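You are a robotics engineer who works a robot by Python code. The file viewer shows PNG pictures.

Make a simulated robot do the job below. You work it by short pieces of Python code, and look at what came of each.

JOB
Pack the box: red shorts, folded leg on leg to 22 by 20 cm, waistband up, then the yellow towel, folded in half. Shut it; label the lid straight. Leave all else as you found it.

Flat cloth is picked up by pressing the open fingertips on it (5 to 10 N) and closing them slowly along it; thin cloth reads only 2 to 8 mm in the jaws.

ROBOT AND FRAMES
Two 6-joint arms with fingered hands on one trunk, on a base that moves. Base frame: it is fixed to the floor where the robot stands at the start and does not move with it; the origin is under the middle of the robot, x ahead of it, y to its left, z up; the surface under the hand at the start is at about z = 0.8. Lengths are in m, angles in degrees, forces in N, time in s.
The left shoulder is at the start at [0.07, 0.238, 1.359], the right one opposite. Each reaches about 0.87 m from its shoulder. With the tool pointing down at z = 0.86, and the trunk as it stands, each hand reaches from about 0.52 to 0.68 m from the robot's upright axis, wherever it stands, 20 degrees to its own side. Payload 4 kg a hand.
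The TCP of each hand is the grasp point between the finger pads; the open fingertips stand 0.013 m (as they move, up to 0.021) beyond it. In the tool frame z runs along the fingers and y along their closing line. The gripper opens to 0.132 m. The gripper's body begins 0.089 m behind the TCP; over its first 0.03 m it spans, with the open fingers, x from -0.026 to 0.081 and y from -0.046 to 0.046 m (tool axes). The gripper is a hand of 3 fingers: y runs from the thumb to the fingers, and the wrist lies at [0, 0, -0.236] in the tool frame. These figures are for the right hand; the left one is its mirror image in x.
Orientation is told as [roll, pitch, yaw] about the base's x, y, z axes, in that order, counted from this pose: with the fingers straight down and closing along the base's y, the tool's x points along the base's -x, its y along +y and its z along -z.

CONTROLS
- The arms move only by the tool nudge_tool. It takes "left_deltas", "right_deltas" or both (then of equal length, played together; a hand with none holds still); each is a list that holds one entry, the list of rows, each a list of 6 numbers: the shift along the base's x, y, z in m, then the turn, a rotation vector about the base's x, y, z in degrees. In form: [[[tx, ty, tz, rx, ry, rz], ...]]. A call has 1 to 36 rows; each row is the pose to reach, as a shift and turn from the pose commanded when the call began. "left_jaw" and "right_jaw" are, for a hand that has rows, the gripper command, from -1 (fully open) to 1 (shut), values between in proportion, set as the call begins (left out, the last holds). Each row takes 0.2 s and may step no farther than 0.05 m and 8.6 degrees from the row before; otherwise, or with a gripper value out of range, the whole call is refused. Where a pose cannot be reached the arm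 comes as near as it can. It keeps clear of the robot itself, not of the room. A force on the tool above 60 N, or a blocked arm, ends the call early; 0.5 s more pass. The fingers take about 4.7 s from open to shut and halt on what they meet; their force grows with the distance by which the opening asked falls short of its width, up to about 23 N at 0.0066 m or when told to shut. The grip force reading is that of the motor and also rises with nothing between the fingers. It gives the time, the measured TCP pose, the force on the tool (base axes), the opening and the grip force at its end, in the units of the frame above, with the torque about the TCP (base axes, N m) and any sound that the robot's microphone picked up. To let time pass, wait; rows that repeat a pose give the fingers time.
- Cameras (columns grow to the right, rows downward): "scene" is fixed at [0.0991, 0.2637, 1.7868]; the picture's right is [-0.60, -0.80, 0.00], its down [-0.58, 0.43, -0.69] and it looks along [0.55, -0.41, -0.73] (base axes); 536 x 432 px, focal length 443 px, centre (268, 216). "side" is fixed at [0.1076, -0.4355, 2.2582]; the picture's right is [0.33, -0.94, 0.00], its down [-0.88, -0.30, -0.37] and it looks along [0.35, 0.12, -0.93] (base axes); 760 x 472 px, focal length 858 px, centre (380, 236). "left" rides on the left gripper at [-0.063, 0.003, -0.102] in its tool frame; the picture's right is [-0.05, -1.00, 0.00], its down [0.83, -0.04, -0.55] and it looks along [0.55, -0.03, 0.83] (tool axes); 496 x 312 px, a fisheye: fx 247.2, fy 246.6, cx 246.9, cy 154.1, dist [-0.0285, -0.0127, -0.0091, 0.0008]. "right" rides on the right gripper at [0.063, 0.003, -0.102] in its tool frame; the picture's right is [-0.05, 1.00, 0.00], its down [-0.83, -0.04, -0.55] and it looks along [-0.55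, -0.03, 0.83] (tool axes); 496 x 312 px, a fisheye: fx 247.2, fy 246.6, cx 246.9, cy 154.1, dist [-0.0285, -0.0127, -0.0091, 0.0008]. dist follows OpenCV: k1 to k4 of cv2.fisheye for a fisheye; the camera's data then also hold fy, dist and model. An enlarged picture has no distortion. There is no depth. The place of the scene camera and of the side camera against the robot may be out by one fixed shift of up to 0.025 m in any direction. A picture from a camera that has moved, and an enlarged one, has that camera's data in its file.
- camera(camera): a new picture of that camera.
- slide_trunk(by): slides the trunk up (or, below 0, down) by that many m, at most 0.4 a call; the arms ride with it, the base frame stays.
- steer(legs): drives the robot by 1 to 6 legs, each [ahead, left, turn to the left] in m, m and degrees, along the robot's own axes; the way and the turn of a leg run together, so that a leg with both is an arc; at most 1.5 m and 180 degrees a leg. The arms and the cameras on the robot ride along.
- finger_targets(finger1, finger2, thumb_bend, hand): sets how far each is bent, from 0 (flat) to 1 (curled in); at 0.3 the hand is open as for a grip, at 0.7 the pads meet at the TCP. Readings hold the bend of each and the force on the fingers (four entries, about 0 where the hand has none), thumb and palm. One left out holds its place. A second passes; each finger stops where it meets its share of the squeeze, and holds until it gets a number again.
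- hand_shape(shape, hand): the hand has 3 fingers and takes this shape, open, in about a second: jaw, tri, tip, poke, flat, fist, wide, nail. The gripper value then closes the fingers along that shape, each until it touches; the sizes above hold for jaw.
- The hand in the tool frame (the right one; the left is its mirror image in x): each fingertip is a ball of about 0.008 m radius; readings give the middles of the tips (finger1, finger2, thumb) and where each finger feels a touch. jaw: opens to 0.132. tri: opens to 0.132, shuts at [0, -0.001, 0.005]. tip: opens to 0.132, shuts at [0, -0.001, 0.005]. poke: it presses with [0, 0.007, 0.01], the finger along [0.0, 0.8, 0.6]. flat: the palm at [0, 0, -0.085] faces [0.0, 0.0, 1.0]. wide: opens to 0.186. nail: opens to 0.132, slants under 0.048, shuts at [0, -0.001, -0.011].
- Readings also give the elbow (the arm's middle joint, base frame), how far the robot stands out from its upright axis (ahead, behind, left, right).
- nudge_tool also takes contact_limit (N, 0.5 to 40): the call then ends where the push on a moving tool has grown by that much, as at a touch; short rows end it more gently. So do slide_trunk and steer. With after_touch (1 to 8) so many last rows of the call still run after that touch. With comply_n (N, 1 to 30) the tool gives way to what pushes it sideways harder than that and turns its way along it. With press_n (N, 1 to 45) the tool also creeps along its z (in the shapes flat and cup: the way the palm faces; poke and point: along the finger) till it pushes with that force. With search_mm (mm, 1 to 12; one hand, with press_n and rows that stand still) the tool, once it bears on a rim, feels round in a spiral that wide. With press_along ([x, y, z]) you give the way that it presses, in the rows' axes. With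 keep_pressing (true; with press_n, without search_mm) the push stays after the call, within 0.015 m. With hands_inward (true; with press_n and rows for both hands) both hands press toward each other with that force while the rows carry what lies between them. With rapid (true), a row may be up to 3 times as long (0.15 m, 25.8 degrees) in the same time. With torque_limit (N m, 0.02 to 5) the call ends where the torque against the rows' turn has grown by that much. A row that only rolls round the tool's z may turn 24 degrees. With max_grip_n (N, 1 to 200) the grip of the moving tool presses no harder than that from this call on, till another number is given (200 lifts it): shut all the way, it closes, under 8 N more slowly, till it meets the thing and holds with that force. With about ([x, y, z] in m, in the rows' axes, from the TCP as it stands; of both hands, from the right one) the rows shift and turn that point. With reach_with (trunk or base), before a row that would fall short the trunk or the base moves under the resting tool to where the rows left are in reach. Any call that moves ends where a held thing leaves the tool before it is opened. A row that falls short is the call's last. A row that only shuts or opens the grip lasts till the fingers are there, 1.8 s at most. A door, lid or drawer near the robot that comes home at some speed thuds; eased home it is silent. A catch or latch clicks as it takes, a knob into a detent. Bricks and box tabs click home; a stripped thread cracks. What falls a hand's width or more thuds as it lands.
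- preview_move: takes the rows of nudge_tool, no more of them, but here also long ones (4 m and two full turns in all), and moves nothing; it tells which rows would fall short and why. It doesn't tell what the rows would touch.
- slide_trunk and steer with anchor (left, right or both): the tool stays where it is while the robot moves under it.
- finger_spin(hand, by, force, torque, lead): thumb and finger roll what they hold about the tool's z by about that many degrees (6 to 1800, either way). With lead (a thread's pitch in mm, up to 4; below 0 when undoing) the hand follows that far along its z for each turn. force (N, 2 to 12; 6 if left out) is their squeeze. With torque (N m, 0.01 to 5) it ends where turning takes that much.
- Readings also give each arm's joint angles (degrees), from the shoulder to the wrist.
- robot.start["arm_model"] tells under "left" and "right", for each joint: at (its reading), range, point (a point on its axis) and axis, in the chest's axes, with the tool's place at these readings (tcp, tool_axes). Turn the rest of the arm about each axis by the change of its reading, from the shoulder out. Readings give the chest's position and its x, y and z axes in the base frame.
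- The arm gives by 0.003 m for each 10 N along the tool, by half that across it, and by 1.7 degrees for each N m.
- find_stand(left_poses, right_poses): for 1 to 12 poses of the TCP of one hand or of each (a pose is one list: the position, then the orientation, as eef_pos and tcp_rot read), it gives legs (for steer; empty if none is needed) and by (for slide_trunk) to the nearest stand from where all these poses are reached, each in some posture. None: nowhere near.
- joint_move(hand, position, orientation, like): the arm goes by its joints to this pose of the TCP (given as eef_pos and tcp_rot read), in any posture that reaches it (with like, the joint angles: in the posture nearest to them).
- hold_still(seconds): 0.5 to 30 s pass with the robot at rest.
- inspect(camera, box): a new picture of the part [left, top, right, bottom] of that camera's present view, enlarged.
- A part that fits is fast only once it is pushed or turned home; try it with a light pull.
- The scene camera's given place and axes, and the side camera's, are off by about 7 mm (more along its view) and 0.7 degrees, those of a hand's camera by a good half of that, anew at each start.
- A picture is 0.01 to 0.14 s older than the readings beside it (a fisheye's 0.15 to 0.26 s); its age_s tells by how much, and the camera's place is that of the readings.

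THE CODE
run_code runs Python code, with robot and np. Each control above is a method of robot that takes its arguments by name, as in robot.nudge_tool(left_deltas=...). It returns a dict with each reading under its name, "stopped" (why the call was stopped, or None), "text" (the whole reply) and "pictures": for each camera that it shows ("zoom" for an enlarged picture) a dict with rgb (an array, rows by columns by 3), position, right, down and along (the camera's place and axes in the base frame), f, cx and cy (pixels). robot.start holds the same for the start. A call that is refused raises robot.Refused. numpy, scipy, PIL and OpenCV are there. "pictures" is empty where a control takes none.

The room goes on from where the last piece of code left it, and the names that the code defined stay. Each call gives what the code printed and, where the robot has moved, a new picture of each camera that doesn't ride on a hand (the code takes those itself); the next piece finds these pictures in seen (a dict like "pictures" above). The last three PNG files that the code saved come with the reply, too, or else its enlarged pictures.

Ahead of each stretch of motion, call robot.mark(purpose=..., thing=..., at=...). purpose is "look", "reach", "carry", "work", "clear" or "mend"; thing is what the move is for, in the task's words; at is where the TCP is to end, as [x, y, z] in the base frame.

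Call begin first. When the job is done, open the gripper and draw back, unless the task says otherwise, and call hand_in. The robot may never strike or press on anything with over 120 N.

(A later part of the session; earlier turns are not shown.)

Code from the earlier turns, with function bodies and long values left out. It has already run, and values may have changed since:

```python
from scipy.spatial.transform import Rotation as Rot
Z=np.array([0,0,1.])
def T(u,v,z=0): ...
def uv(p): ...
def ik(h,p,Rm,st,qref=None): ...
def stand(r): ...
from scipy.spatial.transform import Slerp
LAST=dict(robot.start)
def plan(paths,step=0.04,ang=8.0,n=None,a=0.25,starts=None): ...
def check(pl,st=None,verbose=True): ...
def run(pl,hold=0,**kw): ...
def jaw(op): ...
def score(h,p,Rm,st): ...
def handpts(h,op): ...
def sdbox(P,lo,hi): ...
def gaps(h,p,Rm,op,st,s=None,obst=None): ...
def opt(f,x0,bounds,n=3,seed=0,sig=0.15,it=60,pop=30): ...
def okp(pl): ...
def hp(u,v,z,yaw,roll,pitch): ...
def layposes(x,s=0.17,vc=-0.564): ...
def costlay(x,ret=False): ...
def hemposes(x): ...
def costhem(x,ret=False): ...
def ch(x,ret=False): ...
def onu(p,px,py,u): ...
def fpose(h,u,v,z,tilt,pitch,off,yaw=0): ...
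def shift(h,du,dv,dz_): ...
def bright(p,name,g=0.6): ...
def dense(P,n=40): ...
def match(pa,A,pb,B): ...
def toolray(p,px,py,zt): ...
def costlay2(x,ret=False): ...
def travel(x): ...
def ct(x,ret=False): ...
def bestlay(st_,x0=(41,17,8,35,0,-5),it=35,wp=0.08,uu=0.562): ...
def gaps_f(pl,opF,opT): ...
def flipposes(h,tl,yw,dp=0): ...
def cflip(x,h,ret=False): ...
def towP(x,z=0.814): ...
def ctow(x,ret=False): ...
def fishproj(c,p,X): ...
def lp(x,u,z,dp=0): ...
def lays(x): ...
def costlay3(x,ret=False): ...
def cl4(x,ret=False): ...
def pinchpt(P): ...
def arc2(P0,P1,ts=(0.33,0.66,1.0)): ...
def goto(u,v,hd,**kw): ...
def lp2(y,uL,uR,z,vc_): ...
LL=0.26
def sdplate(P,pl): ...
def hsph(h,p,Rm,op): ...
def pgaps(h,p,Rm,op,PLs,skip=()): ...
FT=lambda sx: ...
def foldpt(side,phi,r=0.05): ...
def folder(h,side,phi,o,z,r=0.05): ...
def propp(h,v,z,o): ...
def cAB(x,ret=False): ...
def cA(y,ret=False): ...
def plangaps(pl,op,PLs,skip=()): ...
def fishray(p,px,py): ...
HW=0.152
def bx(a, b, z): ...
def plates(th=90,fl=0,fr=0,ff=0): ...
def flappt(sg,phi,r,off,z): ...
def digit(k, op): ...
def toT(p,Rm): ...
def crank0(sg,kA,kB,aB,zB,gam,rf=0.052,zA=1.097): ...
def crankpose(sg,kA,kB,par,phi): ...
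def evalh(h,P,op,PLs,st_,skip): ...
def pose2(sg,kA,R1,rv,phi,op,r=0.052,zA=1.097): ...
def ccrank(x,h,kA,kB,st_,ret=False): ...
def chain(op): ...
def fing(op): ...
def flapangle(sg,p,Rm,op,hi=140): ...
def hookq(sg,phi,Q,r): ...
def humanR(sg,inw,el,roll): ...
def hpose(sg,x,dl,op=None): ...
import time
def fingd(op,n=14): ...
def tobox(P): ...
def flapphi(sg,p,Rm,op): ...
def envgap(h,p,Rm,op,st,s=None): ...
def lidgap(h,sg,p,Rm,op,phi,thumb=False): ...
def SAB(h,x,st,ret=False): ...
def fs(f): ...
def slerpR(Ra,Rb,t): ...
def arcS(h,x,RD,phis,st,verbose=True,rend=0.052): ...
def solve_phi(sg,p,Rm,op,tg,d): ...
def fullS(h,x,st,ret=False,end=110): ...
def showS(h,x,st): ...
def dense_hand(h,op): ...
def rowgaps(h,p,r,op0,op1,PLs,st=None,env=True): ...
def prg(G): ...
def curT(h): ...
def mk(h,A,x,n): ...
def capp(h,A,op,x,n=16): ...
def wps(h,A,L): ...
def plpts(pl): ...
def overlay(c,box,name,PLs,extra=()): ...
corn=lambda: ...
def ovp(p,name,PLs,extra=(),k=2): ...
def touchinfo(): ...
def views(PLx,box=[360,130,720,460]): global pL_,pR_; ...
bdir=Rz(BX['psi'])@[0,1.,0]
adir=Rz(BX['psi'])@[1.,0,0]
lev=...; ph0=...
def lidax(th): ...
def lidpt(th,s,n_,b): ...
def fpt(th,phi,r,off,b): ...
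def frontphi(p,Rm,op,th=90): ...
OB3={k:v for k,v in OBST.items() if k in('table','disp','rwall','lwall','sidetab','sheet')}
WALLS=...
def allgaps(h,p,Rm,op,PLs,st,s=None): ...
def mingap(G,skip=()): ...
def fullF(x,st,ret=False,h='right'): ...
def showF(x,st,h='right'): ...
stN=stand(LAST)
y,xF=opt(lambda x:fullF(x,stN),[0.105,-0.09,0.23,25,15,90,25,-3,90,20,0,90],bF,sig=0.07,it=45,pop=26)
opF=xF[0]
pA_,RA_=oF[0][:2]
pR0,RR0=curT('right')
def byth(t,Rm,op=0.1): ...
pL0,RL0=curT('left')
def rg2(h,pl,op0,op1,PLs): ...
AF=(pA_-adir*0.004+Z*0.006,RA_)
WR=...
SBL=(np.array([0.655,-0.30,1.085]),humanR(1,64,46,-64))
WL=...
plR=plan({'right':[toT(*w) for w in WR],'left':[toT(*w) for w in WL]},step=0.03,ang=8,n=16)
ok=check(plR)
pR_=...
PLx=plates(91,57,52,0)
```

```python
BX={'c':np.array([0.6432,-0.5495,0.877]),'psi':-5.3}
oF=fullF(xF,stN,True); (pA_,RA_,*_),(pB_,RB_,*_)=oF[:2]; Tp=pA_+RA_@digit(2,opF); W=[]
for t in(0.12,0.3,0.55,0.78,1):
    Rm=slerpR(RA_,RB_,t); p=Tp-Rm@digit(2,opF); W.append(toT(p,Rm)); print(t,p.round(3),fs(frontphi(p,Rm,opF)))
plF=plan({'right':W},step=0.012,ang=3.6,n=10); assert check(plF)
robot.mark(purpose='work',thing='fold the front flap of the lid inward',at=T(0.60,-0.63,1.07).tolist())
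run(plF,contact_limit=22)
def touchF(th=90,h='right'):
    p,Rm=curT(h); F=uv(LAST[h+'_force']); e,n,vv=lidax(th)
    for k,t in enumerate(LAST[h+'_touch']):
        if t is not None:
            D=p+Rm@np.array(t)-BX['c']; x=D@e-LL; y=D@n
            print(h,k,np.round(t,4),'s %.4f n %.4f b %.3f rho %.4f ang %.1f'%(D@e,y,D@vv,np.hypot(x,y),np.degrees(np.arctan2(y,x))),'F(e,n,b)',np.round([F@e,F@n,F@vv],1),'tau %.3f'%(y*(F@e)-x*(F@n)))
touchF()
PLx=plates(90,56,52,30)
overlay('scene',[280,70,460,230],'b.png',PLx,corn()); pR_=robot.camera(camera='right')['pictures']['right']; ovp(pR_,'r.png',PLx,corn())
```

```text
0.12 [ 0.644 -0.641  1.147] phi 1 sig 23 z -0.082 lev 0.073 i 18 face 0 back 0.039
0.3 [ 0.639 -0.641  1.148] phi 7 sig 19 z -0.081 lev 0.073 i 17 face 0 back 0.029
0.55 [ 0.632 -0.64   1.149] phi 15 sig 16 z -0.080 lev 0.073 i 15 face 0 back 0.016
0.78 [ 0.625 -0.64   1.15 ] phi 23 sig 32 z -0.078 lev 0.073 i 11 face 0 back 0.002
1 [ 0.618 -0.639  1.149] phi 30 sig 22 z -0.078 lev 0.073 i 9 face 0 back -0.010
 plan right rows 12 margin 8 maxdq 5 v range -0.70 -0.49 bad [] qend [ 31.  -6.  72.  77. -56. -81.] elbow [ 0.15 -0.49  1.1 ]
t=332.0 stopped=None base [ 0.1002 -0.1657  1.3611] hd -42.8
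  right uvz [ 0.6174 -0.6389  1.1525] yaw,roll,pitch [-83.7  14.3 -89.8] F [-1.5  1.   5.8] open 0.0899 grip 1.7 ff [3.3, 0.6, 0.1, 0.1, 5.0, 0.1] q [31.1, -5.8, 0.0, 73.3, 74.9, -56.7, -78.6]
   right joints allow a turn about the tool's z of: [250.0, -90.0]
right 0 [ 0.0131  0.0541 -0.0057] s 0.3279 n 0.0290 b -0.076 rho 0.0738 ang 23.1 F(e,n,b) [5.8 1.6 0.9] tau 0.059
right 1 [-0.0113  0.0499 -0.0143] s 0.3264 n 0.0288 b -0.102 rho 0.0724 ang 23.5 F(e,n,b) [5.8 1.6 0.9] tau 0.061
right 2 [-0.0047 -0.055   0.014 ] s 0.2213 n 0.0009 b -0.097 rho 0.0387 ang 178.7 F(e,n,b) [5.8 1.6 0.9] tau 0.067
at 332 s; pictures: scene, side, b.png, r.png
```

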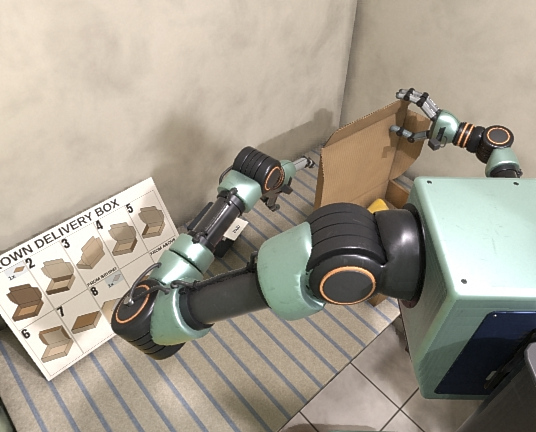

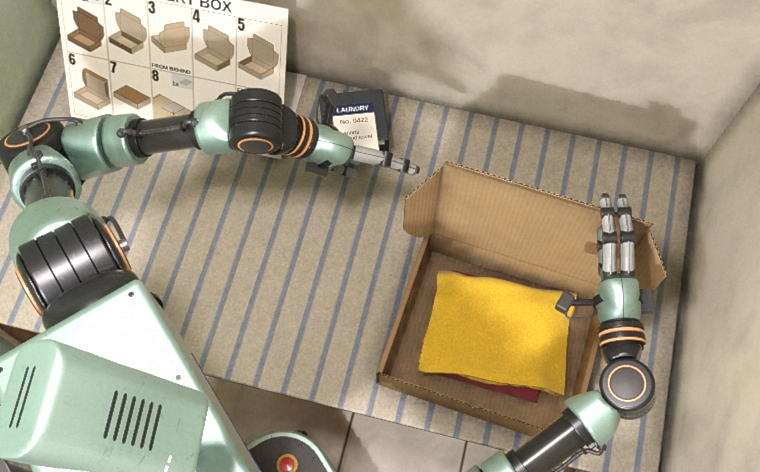

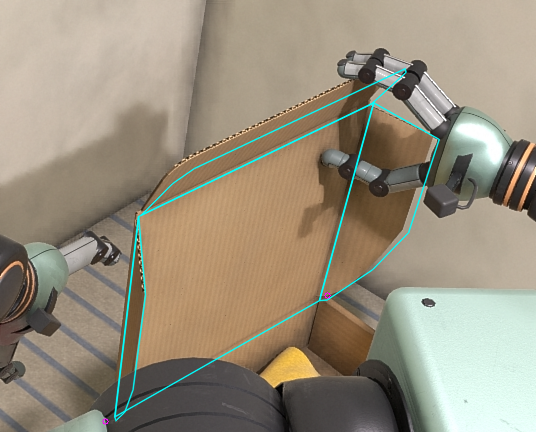

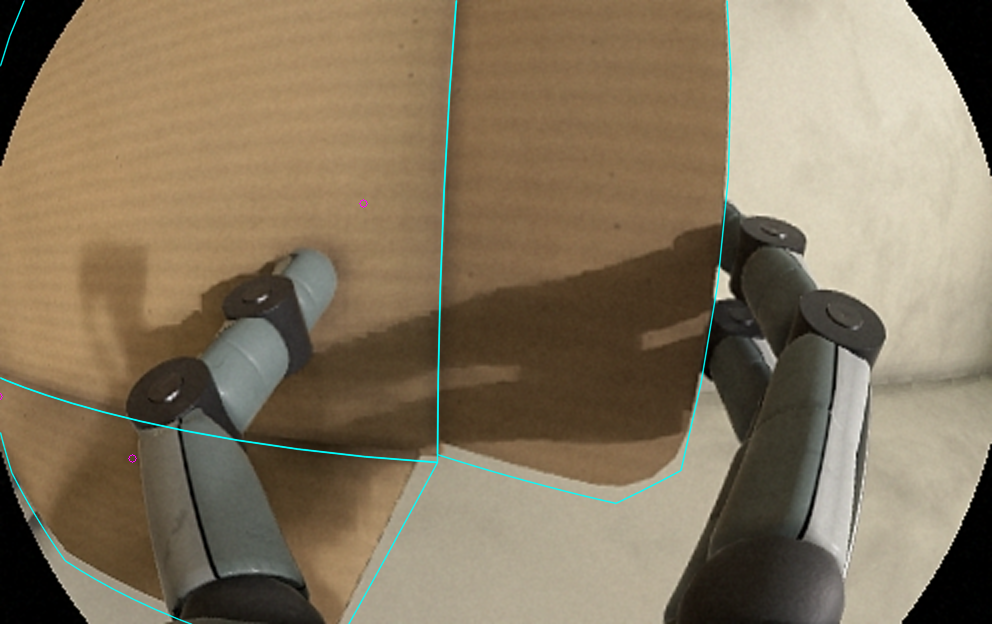

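```python
print(LAST['right_fingertips'],LAST['right_bend'],LAST['right_torque'])
p0,R0_=curT('right'); tq=np.array([0.012,0.008+opF/2+0.003,0.005]); e,n,vv=lidax(90)
def ballphi(c,th=90):
    e,n,vv=lidax(th); D=c-BX['c']; x=D@e-LL; y=D@n; rho=np.hypot(x,y); return np.degrees(np.arctan2(y,x)+np.arcsin(0.0095/rho)),np.sqrt(rho**2-0.0095**2),D@vv
for k in(0,1): print(k,ballphi(p0+R0_@np.array(LAST['right_fingertips'][k])))
WF=[]; face=False
for ph in np.arange(30,141,5.):
    if not face:
        p=p0+fpt(90,ph,0.073,0,0)-fpt(90,24,0.073,0,0)-Z*0.004*min(1,(ph-24)/12)
        pb,lev,bb=ballphi(p+R0_@tq+Z*0.002)
        if pb>=ph: face=True; ph0=pb
    else:
        p=fpt(90,ph,lev-0.007*np.radians(ph-ph0),0.0075,bb)-R0_@tq
    WF.append((ph,p)); f=frontphi(p,R0_,opF); g=mingap(allgaps('right',p,R0_,opF,plates(90,56,52,ph),stN),(('fF',0),))
    print(ph,face,p.round(4),fs(f),'sc %.0f'%score('right',*toT(p,R0_),stN),'gap %.3f %s %d'%g)
```

```text
[[0.0123, 0.0574, 0.0062], [-0.0122, 0.0505, 0.0063], [0.0, -0.0491, 0.0049]] [0.4, 0.44, 0.44] [0.01, 0.54, -0.14]
0 (np.float64(21.335559734512152), np.float64(0.07274303066684493), np.float64(-0.0719380301262079))
1 (np.float64(15.832159357353952), np.float64(0.06694792326416868), np.float64(-0.09556002241166763))
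30.0 False [ 0.6106 -0.6383  1.147 ] phi 34 sig 30 z -0.076 lev 0.073 i 7 face 0 back -0.017 sc 12 gap 0.008 lid 1
35.0 False [ 0.6052 -0.6378  1.1419] phi 40 sig 27 z -0.077 lev 0.073 i 8 face 0 back -0.023 sc 13 gap 0.014 lid 1
40.0 False [ 0.6002 -0.6373  1.1377] phi 45 sig 25 z -0.077 lev 0.073 i 8 face 0 back -0.028 sc 13 gap 0.019 lid 1
45.0 False [ 0.5955 -0.6369  1.1334] phi 50 sig 33 z -0.076 lev 0.073 i 7 face 0 back -0.033 sc 13 gap 0.023 lid 1
50.0 False [ 0.5912 -0.6365  1.1287] phi 55 sig 30 z -0.076 lev 0.073 i 7 face 0 back -0.037 sc 14 gap 0.027 fF 2
55.0 False [ 0.5874 -0.6362  1.1237] phi 60 sig 28 z -0.076 lev 0.073 i 7 face 0 back -0.041 sc 14 gap 0.027 fF 2
60.0 False [ 0.584  -0.6358  1.1183] phi 65 sig 36 z -0.076 lev 0.073 i 6 face 0 back -0.044 sc 14 gap 0.027 fF 2
65.0 True [ 0.581  -0.6356  1.1127] phi 70 sig 33 z -0.076 lev 0.073 i 6 face 0 back -0.047 sc 15 gap 0.027 fF 2
70.0 True [ 0.5783 -0.6353  1.1082] phi 74 sig 28 z -0.073 lev 0.063 i 0 face 1 back -0.050 sc 15 gap 0.028 fF 2
75.0 True [ 0.5766 -0.6352  1.1029] phi 79 sig 23 z -0.073 lev 0.062 i 0 face 1 back -0.052 sc 15 gap 0.028 fF 2
80.0 True [ 0.5754 -0.635   1.0975] phi 85 sig 19 z -0.073 lev 0.062 i 0 face 1 back -0.053 sc 15 gap 0.028 fF 2
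85.0 True [ 0.5746 -0.635   1.0921] phi 90 sig 14 z -0.073 lev 0.062 i 0 face 1 back -0.054 sc 15 gap 0.028 fF 2
90.0 True [ 0.5743 -0.6349  1.0867] phi 95 sig 9 z -0.073 lev 0.061 i 0 face 1 back -0.054 sc 15 gap 0.029 fF 2
95.0 True [ 0.5745 -0.635   1.0813] phi 100 sig 4 z -0.073 lev 0.061 i 0 face 1 back -0.054 sc 15 gap 0.029 fF 2
100.0 True [ 0.5752 -0.635   1.076 ] phi 105 sig -1 z -0.073 lev 0.061 i 0 face 1 back -0.053 sc 15 gap 0.030 fF 2
105.0 True [ 0.5763 -0.6351  1.0709] phi 110 sig -9 z -0.095 lev 0.052 i 0 face 1 back -0.052 sc 15 gap 0.031 fF 2
110.0 True [ 0.5778 -0.6353  1.0659] phi 116 sig -15 z -0.095 lev 0.051 i 0 face 1 back -0.050 sc 15 gap 0.032 fF 2
115.0 True [ 0.5797 -0.6354  1.0611] phi 121 sig -21 z -0.095 lev 0.051 i 0 face 1 back -0.048 sc 15 gap 0.033 fF 2
120.0 True [ 0.582  -0.6357  1.0565] phi 127 sig -27 z -0.095 lev 0.051 i 0 face 1 back -0.046 sc 15 gap 0.034 fF 2
125.0 True [ 0.5847 -0.6359  1.0522] phi 133 sig -34 z -0.095 lev 0.050 i 0 face 1 back -0.043 sc 15 gap 0.034 lid 0
130.0 True [ 0.5877 -0.6362  1.0482] phi 138 sig -40 z -0.095 lev 0.050 i 0 face 1 back -0.040 sc 15 gap 0.031 lid 0
135.0 True [ 0.591  -0.6365  1.0446] phi 144 sig -46 z -0.095 lev 0.050 i 0 face 1 back -0.037 sc 15 gap 0.028 lid 0
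140.0 True [ 0.5945 -0.6368  1.0412] phi 150 sig -53 z -0.095 lev 0.050 i 0 face 1 back -0.034 sc 15 gap 0.024 lid 0
at 332 s; pictures: none, as the robot has not moved
```

```python
plF=plan({'right':[toT(p,R0_) for ph,p in WF if ph<=80]},step=0.009,ang=3,n=8); assert check(plF)
run(plF,contact_limit=18); touchF(); print(LAST['right_fingertips'])
PLx=plates(90,56,52,82)
overlay('scene',[280,70,460,230],'b.png',PLx,corn()); overlay('side',[360,130,720,460],'a.png',PLx,corn()); pR_=robot.camera(camera='right')['pictures']['right']; ovp(pR_,'r.png',PLx,corn())
```

```text
plan right rows 11 margin 12 maxdq 1 v range -0.70 -0.48 bad [] qend [ 23.  -2.  75.  82. -57. -85.] elbow [ 0.11 -0.48  1.08]
t=335.8 stopped=None base [ 0.1001 -0.166   1.3611] hd -42.8
  right uvz [ 0.5755 -0.6356  1.0991] yaw,roll,pitch [-83.9  14.4 -90.8] F [-1.3  0.5  6.7] open 0.0978 grip 0.1 ff [5.8, 0.0, 0.0, 0.1, 0.1, 0.0] q [23.3, -2.5, 0.0, 75.2, 83.1, -57.0, -86.7]
   right joints allow a turn about the tool's z of: [260.0, -80.0]
right 0 [0.0117 0.0512 0.0048] s 0.2718 n 0.0614 b -0.074 rho 0.0625 ang 79.2 F(e,n,b) [6.7 1.3 0.4] tau 0.396
[[0.0123, 0.0574, 0.0062], [-0.0123, 0.0558, 0.0061], [0.0001, -0.0572, 0.0037]]
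at 336 s; pictures: scene, side, b.png, a.png, r.png
```

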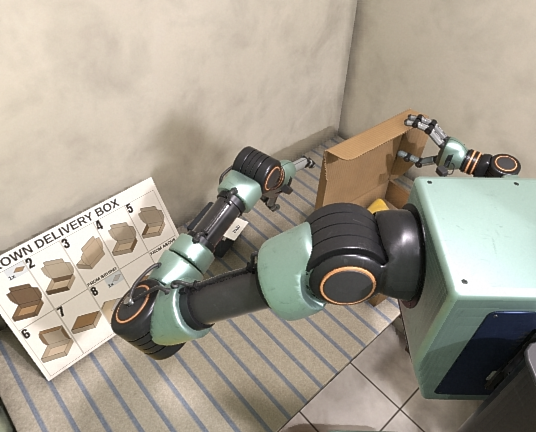

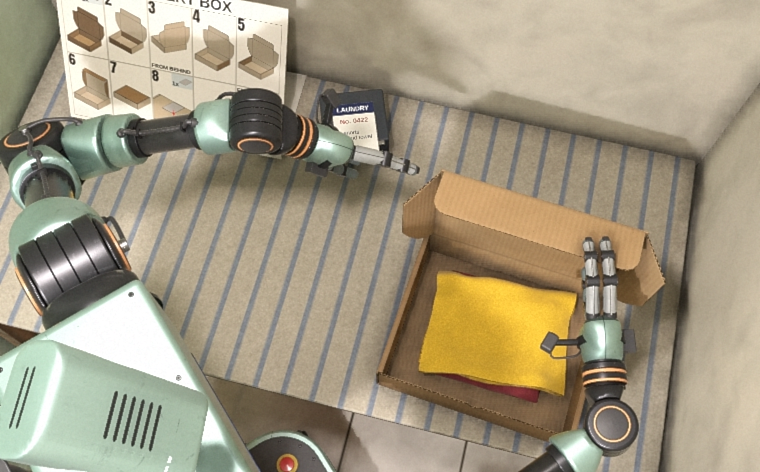

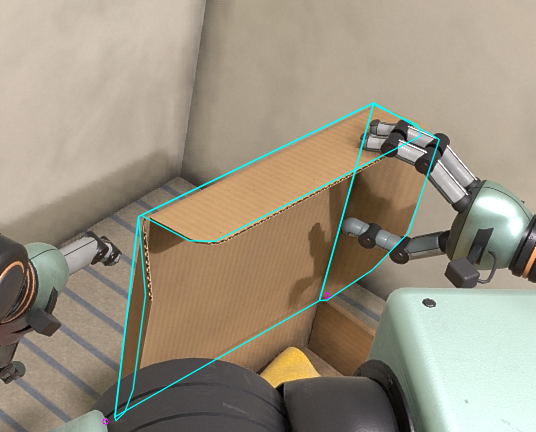

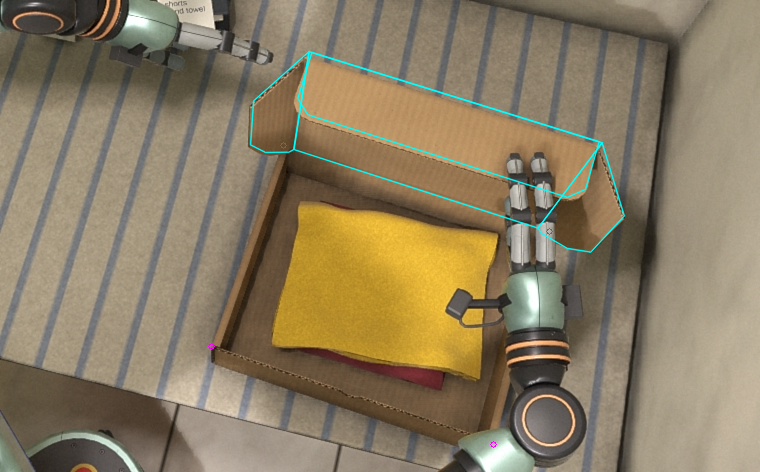

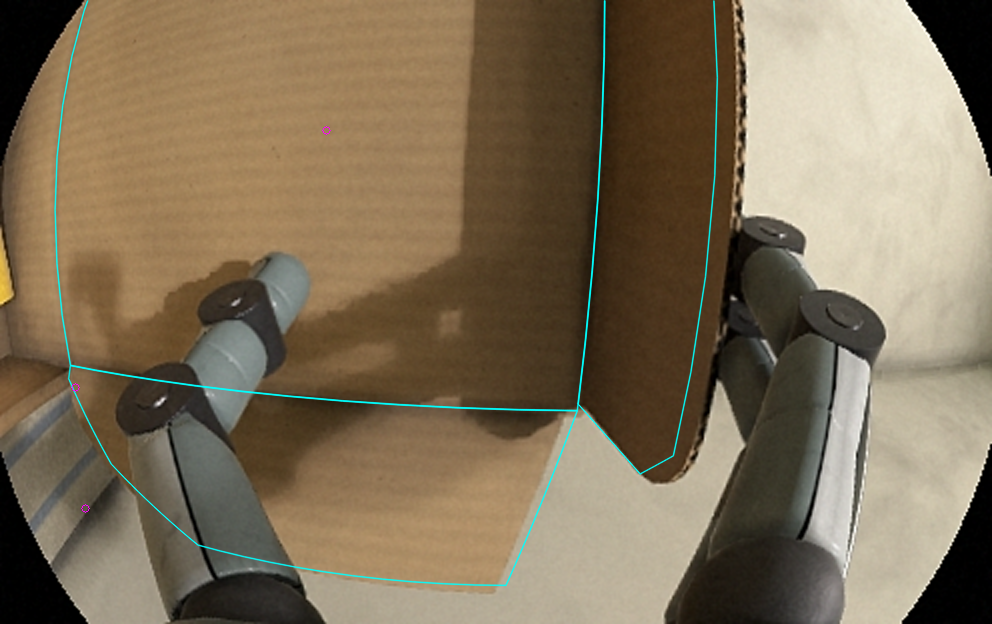

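```python
plF=plan({'right':[toT(p,R0_) for ph,p in WF if 80<ph<=125]},step=0.009,ang=3,n=7); assert check(plF)
run(plF,contact_limit=14); touchF(); print(LAST['right_fingertips'])
PLx=plates(90,56,52,128)
overlay('scene',[280,70,460,230],'b.png',PLx,corn()); overlay('side',[360,130,720,460],'a.png',PLx,corn()); pR_=robot.camera(camera='right')['pictures']['right']; ovp(pR_,'r.png',PLx,corn())
```

```text
plan right rows 8 margin 15 maxdq 2 v range -0.69 -0.48 bad [] qend [ 25.  -3.  65.  87. -56. -96.] elbow [ 0.12 -0.49  1.08]
t=338.5 stopped=None base [ 0.1003 -0.1661  1.3611] hd -42.8
  right uvz [ 0.5844 -0.6357  1.0513] yaw,roll,pitch [-83.5  14.4 -90.1] F [-0.8 -0.   5.6] open 0.0961 grip 0.0 ff [2.4, 2.1, 0.1, 0.0, 0.0, 0.0] q [24.9, -2.9, 0.0, 64.7, 87.8, -56.1, -97.1]
   right joints allow a turn about the tool's z of: [270.0, -70.0]
right 0 [0.0111 0.0486 0.0098] s 0.2213 n 0.0470 b -0.072 rho 0.0608 ang 129.4 F(e,n,b) [ 5.6  0.8 -0.1] tau 0.294
right 1 [-0.0115  0.0516  0.0089] s 0.2269 n 0.0404 b -0.094 rho 0.0522 ang 129.3 F(e,n,b) [ 5.6  0.8 -0.1] tau 0.253
[[0.0113, 0.0529, 0.0055], [-0.0118, 0.0567, 0.0052], [0.0013, -0.0581, 0.0043]]
at 338 s; pictures: scene, side, b.png, a.png, r.png
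```

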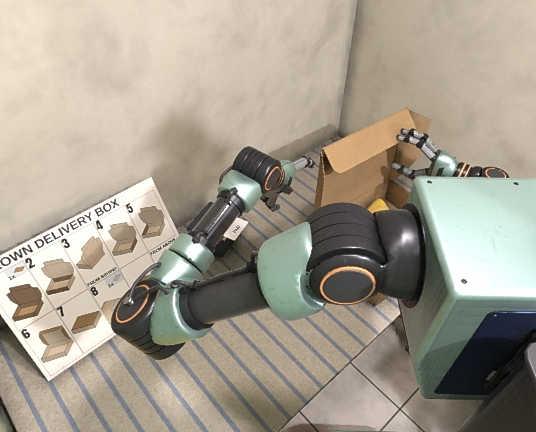

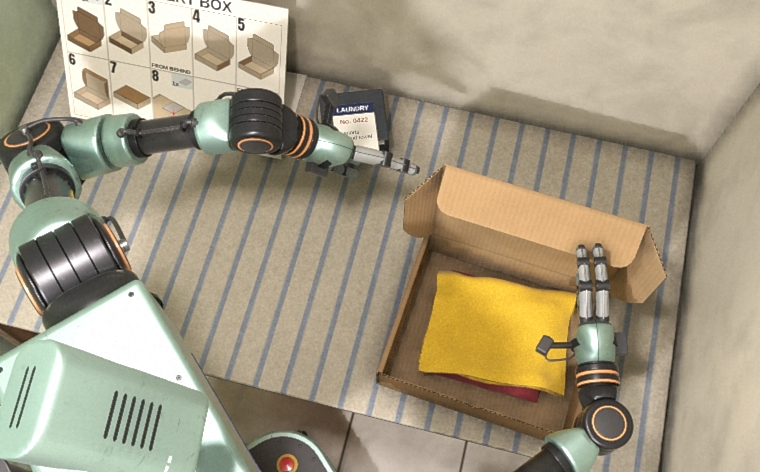

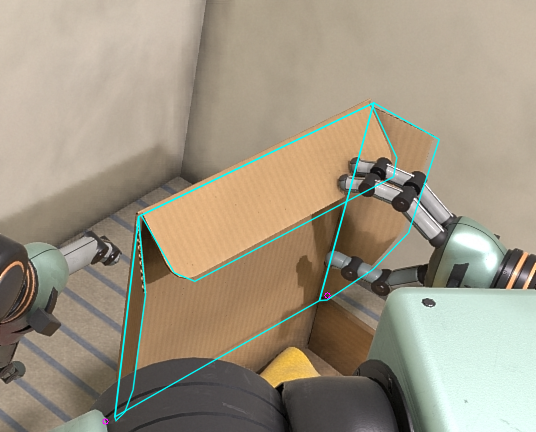

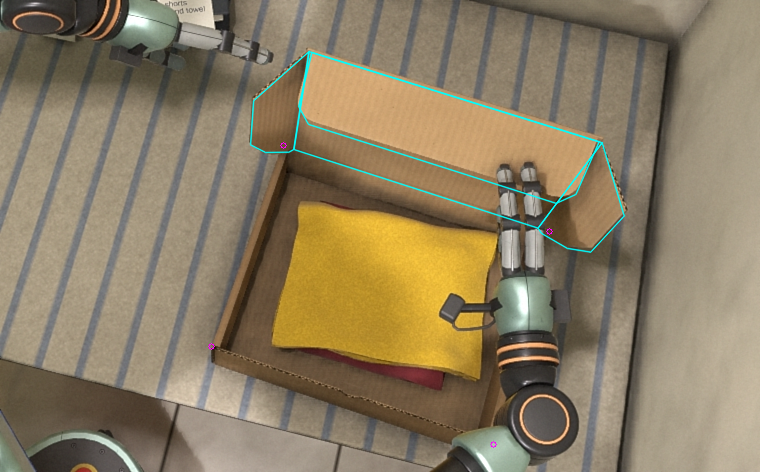

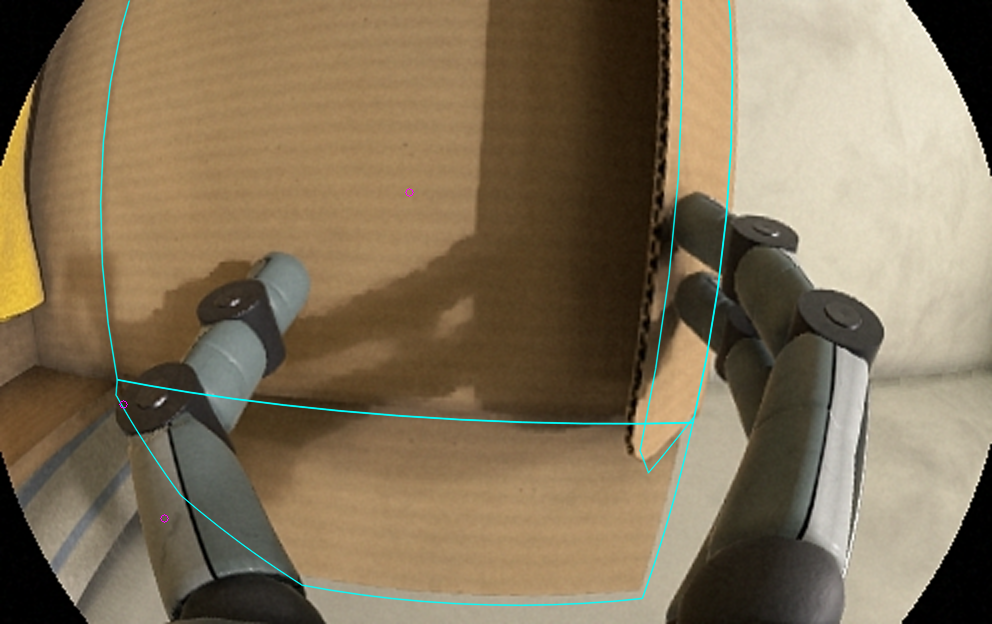

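```python
plF=plan({'right':[toT(p,R0_) for ph,p in WF if 125<ph<=135]},step=0.005,ang=3,n=3); assert check(plF)
run(plF,contact_limit=10); touchF(); print(LAST['right_fingertips'])
PLx=plates(91,56,52,138)
overlay('scene',[280,70,460,230],'b.png',PLx,corn());
```

```text
plan right rows 3 margin 15 maxdq 1 v range -0.69 -0.49 bad [] qend [ 26.  -3.  61.  88. -56. -99.] elbow [ 0.12 -0.49  1.09]
t=339.6 stopped=None base [ 0.1004 -0.1661  1.3611] hd -42.8
  right uvz [ 0.5911 -0.6366  1.0429] yaw,roll,pitch [-83.6  14.4 -89.7] F [-1.3  1.   4.5] open 0.096 grip 0.1 ff [0.5, 3.1, 0.0, 0.1, 0.0, 0.0] q [26.3, -3.3, 0.0, 61.3, 88.4, -55.8, -99.0]
   right joints allow a turn about the tool's z of: [270.0, -70.0]
right 0 [0.0102 0.0487 0.0101] s 0.2131 n 0.0393 b -0.074 rho 0.0612 ang 140.0 F(e,n,b) [4.5 1.4 0.9] tau 0.243
right 1 [-0.0129  0.0526  0.0087] s 0.2196 n 0.0330 b -0.095 rho 0.0522 ang 140.8 F(e,n,b) [4.5 1.4 0.9] tau 0.205
[[0.0118, 0.0539, 0.0047], [-0.011, 0.0584, 0.0045], [0.0013, -0.0581, 0.0043]]
at 340 s; pictures: scene, side, b.png
```

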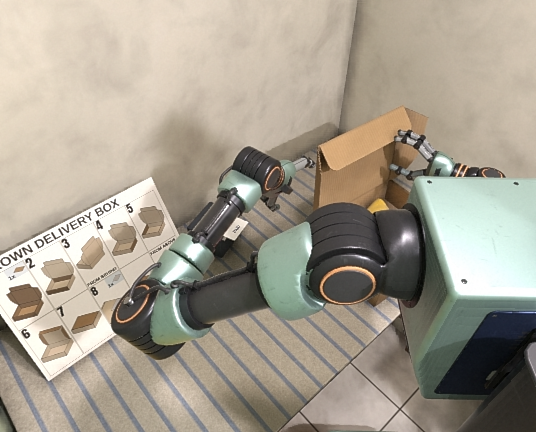

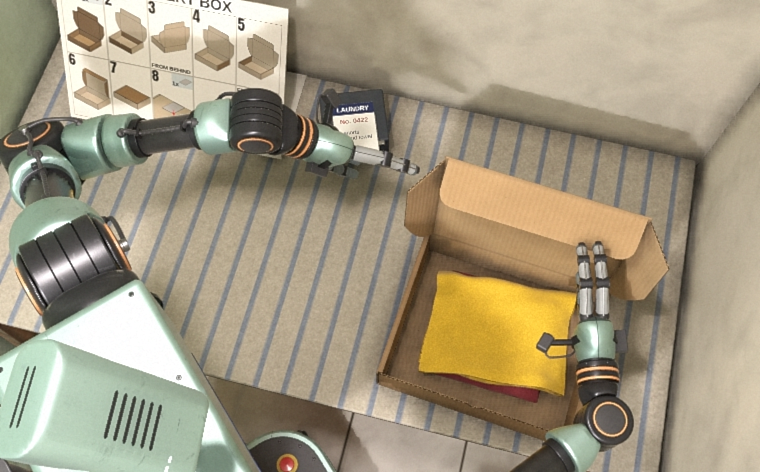

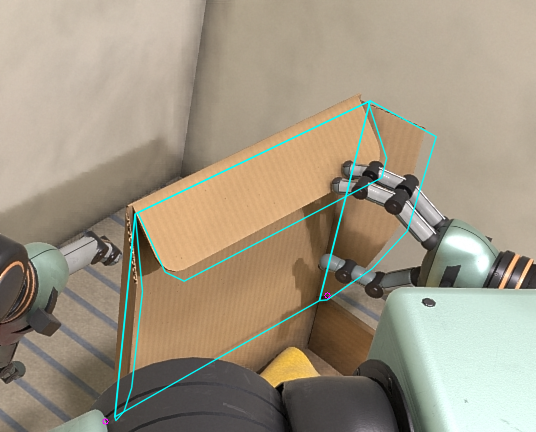

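```python
def spt(sg,th,phi,s,d,off):
    a=np.radians(phi); return lidpt(th,s,d*np.sin(a)-off*np.cos(a),sg*(HW+d*np.cos(a)+off*np.sin(a)))
SCH=[(91,50),(87,72),(80,93),(60,93),(40,93),(22,93)]
def holdpose(sg,x,k,th,phi):
    op,s,d=x[:3]; Rs_=Rot.from_matrix([humanR(sg,*x[3+3*j:6+3*j]) for j in(2,1,0)]); Rm=Slerp([15,56,92],Rs_)([th])[0].as_matrix()
    return spt(sg,th,phi,s,d+0.007*np.radians(93-phi),0.0085)-Rm@digit(k,op),Rm
def chold(h,x,k,st,ret=False):
    sg=1 if h=='left' else -1; key='fL' if sg>0 else 'fR'; c=0; out=[]; own={0:(0,1),1:(6,7),2:(12,13)}[k]; H=handpts(h,x[0]); qs=[]
    for th,phi in SCH:
        p,Rm=holdpose(sg,x,k,th,phi); P=H[:,:3]@Rm.T+p; r=H[:,3]; B=tobox(P); g={}
        for ff in(72,):
            for kk,v in plates(th,phi,phi,ff).items():
                if kk in('fL','fR') and kk!=key: continue
                d=sdplate(P,v)-r
                if kk==key: d[own[0]]=1; d[own[1]]+=0.004; d[[0,6,12]]+=0.003
                g[kk]=d.min()
        for kk,v in WALLS.items(): g[kk]=(sdbox(B,*v)-r).min()
        s=ik(h,*toT(p,Rm),st); g['env']=min(gaps(h,*toT(p,Rm),x[0],st,s,OB3).values())-0.008; sc=score(h,*toT(p,Rm),st); kk=min(g,key=g.get)
        c+=sum(max(0,0.008-v) for v in g.values())*500+max(0,8-sc)*0.4; out.append((p,Rm,kk,g[kk],sc,None if s is None else s['q'].round(0)))
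    Rs_=[humanR(sg,*x[3+3*j:6+3*j]) for j in range(3)]; c+=0.03*np.degrees(sum(Rot.from_matrix(a@b.T).magnitude() for a,b in zip(Rs_,Rs_[1:]+[]) ))+0.012*np.degrees(Rot.from_matrix(Rs_[0]@curT(h)[1].T).magnitude())
    if h=='right': c+=0.012*np.degrees(Rot.from_matrix(Rs_[2]@humanR(-1,15,48,90).T).magnitude())
    return out if ret else c
HS={}; t0=time.time()
for h,k,x0,b in(('right',0,[0.048,0.205,0.047,18,30,80,25,33,85,28,38,90],[(0.047,0.049),(0.19,0.215),(0.043,0.05)]+[(5,50),(0,65),(40,120)]*3),
                ('left',2,[0.002,0.205,0.047,75,35,-55,85,35,-55,80,35,-55],[(0,0.004),(0.19,0.215),(0.043,0.05)]+[(40,115),(0,65),(-110,0)]*3),
                ('left',1,[0.002,0.205,0.047,65,15,-55,75,15,-55,75,15,-55],[(0,0.004),(0.19,0.215),(0.043,0.05)]+[(40,115),(0,65),(-110,0)]*3)):
    y,x=opt(lambda x:chold(h,x,k,stN),x0,b,sig=0.12,it=40,pop=24); HS[h,k]=x; print(h,k,round(y,1),x.round(3),'%.0fs'%(time.time()-t0))
    for o in chold(h,x,k,stN,True): print('    ',o[0].round(3),o[2],'%.3f sc %.0f'%o[3:5],o[5])
```

```text
right 0 8.0 [ 0.048  0.215  0.048 24.534 60.362 41.079 30.471 30.57  40.    24.287 29.97  98.413] 11s
     [ 0.561 -0.733  1.081] fR 0.007 sc 9 [ 59.  -3.  48.  24. -91.  -7.]
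     [ 0.538 -0.713  1.077] fR 0.008 sc 15 [ 50.  -2.  63.  28. -95.  -5.]
     [ 0.513 -0.693  1.065] fR 0.008 sc 20 [ 40.   0.  75.  36. -95.  -5.]
     [ 0.454 -0.686  1.017] fR 0.010 sc 11 [ 25.  12.  81.  63. -83. -15.]
     [ 0.412 -0.693  0.951] fR 0.007 sc 9 [ 17.  17.  77.  72. -75. -48.]
     [ 0.396 -0.704  0.887] fR 0.001 sc 8 [ 16.  17.  66.  76. -69. -84.]
left 2 9.6 [  0.004   0.212   0.043 100.331  22.507 -85.444  79.04   14.502 -68.59   73.388   6.679 -23.454] 22s
     [ 0.636 -0.351  1.082] fL 0.003 sc 39 [  2.  43. 105. -80.  62. -66.]
     [ 0.61  -0.364  1.079] fL 0.006 sc 34 [ -2.  40. 110. -86.  58. -63.]
     [ 0.581 -0.378  1.07 ] fL 0.006 sc 27 [ -7.  34. 117.  84. -53. 118.]
     [ 0.518 -0.372  1.031] fL 0.007 sc 19 [-24.  19. 125.  70. -41. 106.]
     [ 0.474 -0.368  0.973] fL 0.006 sc 25 [-33.   4. 119.  79. -37.  59.]
     [ 0.453 -0.366  0.911] fL 0.006 sc 18 [-33.  -1. 104. 100. -37.  11.]
left 1 5.7 [  0.      0.198   0.043 114.327  41.245  -0.782  96.076  34.754 -21.609 101.184  32.849 -26.046] 32s
     [ 0.631 -0.344  1.07 ] fL 0.005 sc 23 [ 16.  34. 100.  82. -92.  33.]
     [ 0.606 -0.357  1.067] fL 0.008 sc 25 [ 13.  32. 106.  79. -90.  39.]
     [ 0.576 -0.371  1.059] fL 0.005 sc 29 [  8.  28. 112.  74. -86.  47.]
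     [ 0.513 -0.368  1.022] fL 0.009 sc 19 [-10.  22. 125.  63. -73.  64.]
     [ 0.469 -0.364  0.967] fL 0.008 sc 21 [-19.  13. 123.  58. -70.  57.]
     [ 0.449 -0.362  0.907] lw 0.008 sc 30 [-21.   8. 114.  60. -66.  45.]
at 340 s; pictures: none, as the robot has not moved
```

```python
def holdpose2(h,op,k,s,d,Rm,th,phi,pen=0.001):
    sg=1 if h=='left' else -1; H,r=dense_hand(h,op); key='fL' if sg>0 else 'fR'; pl_=plates(th,phi,phi,0)[key]; dig=H[:,2]>-0.04
    tip=lidpt(th,s,0.07*np.sin(np.radians(phi))-(0.07-d),sg*(HW+0.07*np.cos(np.radians(phi))+0.04)); p=tip-Rm@digit(k,op)
    for _ in range(8):
        g=(sdplate(H[dig]@Rm.T+p,pl_)-r[dig]); p=p-sg*bdir*(g.min()+pen)*0.95
    return p,Rm,H[dig][np.argmin(g)]
def rephold(h,op,k,s,d,Rf,sch,ffs=(70,88),st=None):
    sg=1 if h=='left' else -1; key='fL' if sg>0 else 'fR'; st=st or stand(LAST); out=[]
    for th,phi in sch:
        p,Rm,q=holdpose2(h,op,k,s,d,Rf(th),th,phi); H,r=dense_hand(h,op); P=H@Rm.T+p; B=tobox(P); g={}
        for ff in ffs:
            for kk,v in plates(th,phi,phi,ff).items():
                dd=sdplate(P,v)-r
                if kk==key: dd=dd[H[:,2]<-0.04]
                g[kk]=min(g.get(kk,9),dd.min())
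        for kk,v in WALLS.items(): g[kk]=(sdbox(B,*v)-r).min()
        sI=ik(h,*toT(p,Rm),st); g.update(gaps(h,*toT(p,Rm),op,st,sI,OB3))
        print('  ',th,phi,p.round(3),'contact',q.round(3),'sc %.0f'%score(h,*toT(p,Rm),st),{k_:round(v*1000) for k_,v in g.items() if v<0.02},None if sI is None else sI['q'].round(0)); out.append((p,Rm))
    return out
def RF2(sg,a,b): return lambda th: slerpR(humanR(sg,*a),humanR(sg,*b),np.clip((90-th)/68,0,1))
SCH=[(91,50),(89,62),(86,76),(80,93),(65,93),(50,93),(36,93),(23,93)]
print('right'); rephold('right',0.048,0,0.21,0.047,RF2(-1,(19,28,80),(30,40,90)),SCH)
print('right'); rephold('right',0.048,0,0.21,0.047,RF2(-1,(18,30,70),(27,36,70)),SCH)
print('left'); rephold('left',0.004,2,0.205,0.047,RF2(1,(80,35,-55),(90,30,-55)),SCH)
print('left'); rephold('left',0.004,2,0.205,0.047,RF2(1,(85,25,-55),(90,25,-55)),SCH);
```

```text
right
   91 50 [ 0.58  -0.751  1.06 ] contact [ 0.    -0.032  0.005] sc -5 {'fR': 15, 'rwall': -9} [ 46.   4.  52.  58. -67. -57.]
   89 62 [ 0.566 -0.738  1.059] contact [ 0.012  0.047 -0.015] sc 1 {'fR': 16, 'rwall': 3} [ 41.   5.  60.  57. -69. -54.]
   86 76 [ 0.55  -0.727  1.056] contact [0.012 0.032 0.005] sc 6 {'fR': 20, 'rwall': 13} [ 37.   5.  66.  57. -71. -53.]
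   80 93 [ 0.528 -0.712  1.049] contact [0.012 0.032 0.005] sc 12 {'fF': 13} [ 33.   6.  73.  57. -74. -52.]
   65 93 [ 0.48  -0.71   1.022] contact [0.012 0.032 0.005] sc 10 {'fR': 19, 'fF': 11} [ 27.  11.  78.  61. -77. -56.]
   50 93 [ 0.44  -0.708  0.984] contact [0.012 0.032 0.005] sc 7 {'fR': 12, 'fF': 10, 'rwall': 16} [ 23.  14.  78.  63. -78. -63.]
   36 93 [ 0.414 -0.708  0.94 ] contact [0.012 0.032 0.005] sc 5 {'lid': 10, 'fR': 6, 'fF': 10, 'rwall': 11} [ 21.  16.  74.  64. -77. -71.]
   23 93 [ 0.401 -0.708  0.894] contact [0.012 0.032 0.005] sc 3 {'lid': 5, 'fR': 4, 'fF': 9, 'rw': 16, 'rwall': 7} [ 21.  15.  67.  63. -76. -80.]
right
   91 50 [ 0.578 -0.743  1.06 ] contact [ 0.    -0.032  0.005] sc 1 {'fR': 16, 'rwall': 3} [ 44.   3.  57.  54. -68. -43.]
   89 62 [ 0.563 -0.732  1.059] contact [0.012 0.032 0.005] sc 6 {'fR': 18, 'rwall': 14} [ 40.   4.  64.  54. -70. -41.]
   86 76 [ 0.547 -0.721  1.056] contact [0.012 0.032 0.005] sc 11 {} [ 36.   4.  70.  54. -72. -39.]
   80 93 [ 0.525 -0.705  1.049] contact [0.012 0.032 0.005] sc 18 {'fF': 17} [ 31.   5.  77.  54. -74. -37.]
   65 93 [ 0.476 -0.701  1.021] contact [0.012 0.032 0.005] sc 17 {'fF': 16} [ 24.  10.  82.  59. -75. -39.]
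   50 93 [ 0.437 -0.699  0.982] contact [0.012 0.032 0.005] sc 15 {'fR': 17, 'fF': 16} [ 19.  14.  82.  64. -75. -44.]
   36 93 [ 0.41  -0.697  0.937] contact [0.012 0.032 0.005] sc 14 {'lid': 19, 'fR': 14, 'fF': 18} [ 16.  16.  78.  67. -73. -52.]
   23 93 [ 0.396 -0.696  0.891] contact [0.012 0.032 0.005] sc 12 {'lid': 14, 'fR': 14, 'fF': 19, 'front': -5, 'rw': -7} [ 16.  16.  71.  68. -72. -60.]
left
   91 50 [ 0.639 -0.343  1.078] contact [ 0.    -0.031 -0.018] sc 22 {'fL': 17} [ -4.  46. 122.  68. -56. 123.]
   89 62 [ 0.623 -0.352  1.077] contact [ 0.    -0.026 -0.011] sc 20 {'fL': 19} [ -4.  41. 124.  63. -59. 124.]
   86 76 [ 0.605 -0.364  1.074] contact [ 0.    -0.01   0.005] sc 19 {} [ -4.  35. 125.  59. -63. 123.]
   80 93 [ 0.582 -0.376  1.066] contact [ 0.    -0.01   0.005] sc 17 {'fF': 16} [ -5.  28. 127.  54. -67. 120.]
   65 93 [ 0.535 -0.371  1.038] contact [ 0.    -0.01   0.005] sc 14 {'fF': 17} [-13.  21. 130.  51. -65. 113.]
   50 93 [ 0.497 -0.368  0.999] contact [ 0.    -0.01   0.005] sc 15 {'fL': 18, 'fF': 18} [-20.  13. 129.  51. -63. 102.]
   36 93 [ 0.471 -0.366  0.955] contact [ 0.    -0.01   0.005] sc 21 {'fL': 17} [-24.   8. 123.  53. -59.  89.]
   23 93 [ 0.458 -0.365  0.909] contact [ 0.    -0.01   0.005] sc 29 {'lid': 18, 'fL': 18, 'lw': 8} [-25.   6. 115.  58. -56.  77.]
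left
   91 50 [ 0.64  -0.349  1.077] contact [ 0.    -0.026 -0.011] sc 28 {'fL': 18} [ -7.  46. 116.  85. -46. 103.]
   89 62 [ 0.624 -0.356  1.076] contact [ 0.    -0.01   0.005] sc 26 {} [ -8.  43. 118.  80. -47. 106.]
   86 76 [ 0.606 -0.365  1.073] contact [ 0.    -0.01   0.005] sc 24 {} [ -8.  39. 120.  75. -49. 108.]
   80 93 [ 0.582 -0.377  1.065] contact [ 0.    -0.01   0.005] sc 22 {} [ -9.  32. 122.  69. -53. 108.]
   65 93 [ 0.535 -0.372  1.037] contact [ 0.    -0.01   0.005] sc 18 {} [-16.  25. 126.  65. -53. 103.]
   50 93 [ 0.497 -0.369  0.998] contact [ 0.    -0.01   0.005] sc 19 {} [-22.  17. 125.  63. -54.  92.]
   36 93 [ 0.472 -0.367  0.954] contact [ 0.    -0.01   0.005] sc 24 {} [-25.  10. 120.  64. -53.  81.]
   23 93 [ 0.458 -0.366  0.908] contact [ 0.    -0.01   0.005] sc 30 {'lw': 7} [-26.   7. 112.  68. -52.  70.]
at 340 s; pictures: none, as the robot has not moved
```

```python
SCH=[(91,50),(89,62),(86,76),(80,93),(65,93),(50,93),(36,93),(24,93)]
for a,b in(((14,42,62),(28,42,82)),((12,38,60),(30,45,78)),((15,45,60),(30,48,72))):
    print('right',a,b); rephold('right',0.048,0,0.212,0.046,RF2(-1,a,b),SCH)
print('left'); rephold('left',0.004,2,0.21,0.045,RF2(1,(82,28,-55),(90,28,-55)),SCH);
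```

```text
right (14, 42, 62) (28, 42, 82)
   91 50 [ 0.573 -0.734  1.068] contact [0.012 0.032 0.005] sc 15 {'fR': 18} [ 45.  -1.  64.  36. -77. -21.]
   89 62 [ 0.558 -0.727  1.066] contact [0.012 0.032 0.005] sc 18 {} [ 41.   0.  69.  37. -79. -21.]
   86 76 [ 0.542 -0.716  1.063] contact [0.012 0.032 0.005] sc 23 {} [ 38.   1.  75.  37. -81. -21.]
   80 93 [ 0.52  -0.702  1.056] contact [0.012 0.032 0.005] sc 25 {'fF': 14} [ 33.   2.  81.  39. -83. -23.]
   65 93 [ 0.472 -0.701  1.027] contact [0.012 0.032 0.005] sc 23 {'fR': 18, 'fF': 12} [ 27.   8.  86.  47. -83. -31.]
   50 93 [ 0.433 -0.701  0.988] contact [0.012 0.032 0.005] sc 19 {'lid': 19, 'fR': 12, 'fF': 12} [ 21.  13.  86.  54. -81. -41.]
   36 93 [ 0.408 -0.702  0.943] contact [0.012 0.032 0.005] sc 14 {'lid': 10, 'fR': 8, 'fF': 11} [ 18.  15.  81.  58. -78. -54.]
   24 93 [ 0.396 -0.704  0.9  ] contact [0.012 0.032 0.005] sc 10 {'lid': 7, 'fR': 6, 'fF': 11, 'front': 10, 'rw': 7} [ 18.  15.  73.  60. -76. -66.]
right (12, 38, 60) (30, 45, 78)
   91 50 [ 0.575 -0.732  1.066] contact [0.012 0.032 0.005] sc 18 {'fR': 17} [ 41.  -0.  67.  38. -73. -19.]
   89 62 [ 0.56  -0.724  1.065] contact [0.012 0.032 0.005] sc 22 {} [ 38.   0.  72.  39. -75. -18.]
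   86 76 [ 0.544 -0.714  1.062] contact [0.012 0.032 0.005] sc 24 {} [ 35.   1.  77.  39. -77. -18.]
   80 93 [ 0.521 -0.7    1.054] contact [0.012 0.032 0.005] sc 25 {'fF': 15} [ 31.   2.  83.  41. -80. -20.]
   65 93 [ 0.472 -0.699  1.027] contact [0.012 0.032 0.005] sc 24 {'fR': 19, 'fF': 14} [ 25.   8.  87.  48. -82. -28.]
   50 93 [ 0.433 -0.7    0.988] contact [0.012 0.032 0.005] sc 19 {'fR': 13, 'fF': 13} [ 21.  13.  86.  54. -81. -39.]
   36 93 [ 0.407 -0.701  0.943] contact [0.012 0.032 0.005] sc 14 {'lid': 10, 'fR': 9, 'fF': 13} [ 19.  15.  81.  57. -80. -50.]
   24 93 [ 0.394 -0.703  0.901] contact [0.012 0.032 0.005] sc 9 {'lid': 7, 'fR': 7, 'fF': 13, 'front': 8, 'rw': 6, 'rwall': 19} [ 19.  15.  73.  57. -79. -62.]
right (15, 45, 60) (30, 48, 72)
   91 50 [ 0.572 -0.733  1.069] contact [0.012 0.032 0.005] sc 14 {'fR': 19} [ 47.  -1.  62.  34. -79. -19.]
   89 62 [ 0.557 -0.726  1.068] contact [0.012 0.032 0.005] sc 18 {} [ 43.  -1.  68.  34. -82. -18.]
   86 76 [ 0.541 -0.715  1.065] contact [0.012 0.032 0.005] sc 22 {} [ 40.  -0.  74.  35. -84. -18.]
   80 93 [ 0.519 -0.701  1.058] contact [0.012 0.032 0.005] sc 24 {'fF': 14} [ 35.   1.  80.  36. -87. -19.]
   65 93 [ 0.47  -0.699  1.03 ] contact [0.012 0.032 0.005] sc 24 {'fR': 17, 'fF': 13} [ 29.   6.  86.  43. -88. -25.]
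   50 93 [ 0.431 -0.699  0.99 ] contact [0.012 0.032 0.005] sc 20 {'lid': 17, 'fR': 12, 'fF': 14} [ 23.  11.  86.  48. -87. -34.]
   36 93 [ 0.405 -0.699  0.945] contact [0.012 0.032 0.005] sc 16 {'lid': 10, 'fR': 9, 'fF': 13} [ 20.  14.  83.  52. -84. -43.]
   24 93 [ 0.392 -0.7    0.902] contact [0.012 0.032 0.005] sc 12 {'lid': 7, 'fR': 8, 'fF': 16, 'front': 1, 'rw': 1} [ 19.  14.  76.  53. -81. -53.]
left
   91 50 [ 0.641 -0.349  1.082] contact [ 0.    -0.026 -0.011] sc 25 {} [ -6.  47. 119.  77. -47. 113.]
   89 62 [ 0.625 -0.357  1.081] contact [ 0.    -0.026 -0.011] sc 23 {} [ -7.  43. 121.  72. -49. 115.]
   86 76 [ 0.607 -0.365  1.078] contact [ 0.    -0.01   0.005] sc 21 {} [ -7.  39. 123.  68. -52. 116.]
   80 93 [ 0.583 -0.376  1.071] contact [ 0.    -0.01   0.005] sc 19 {'lid': 20, 'fF': 19} [ -8.  32. 125.  62. -56. 115.]
   65 93 [ 0.535 -0.372  1.043] contact [ 0.    -0.01   0.005] sc 15 {'fF': 18} [-15.  24. 129.  58. -57. 109.]
   50 93 [ 0.495 -0.368  1.004] contact [ 0.    -0.01   0.005] sc 16 {'fF': 19} [-22.  15. 128.  57. -57.  98.]
   36 93 [ 0.469 -0.366  0.959] contact [ 0.    -0.01   0.005] sc 21 {} [-26.   9. 123.  58. -56.  86.]
   24 93 [ 0.455 -0.365  0.916] contact [ 0.    -0.01   0.005] sc 28 {'lid': 19, 'fL': 20, 'lw': 15} [-26.   6. 116.  61. -55.  76.]
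at 340 s; pictures: none, as the robot has not moved
```

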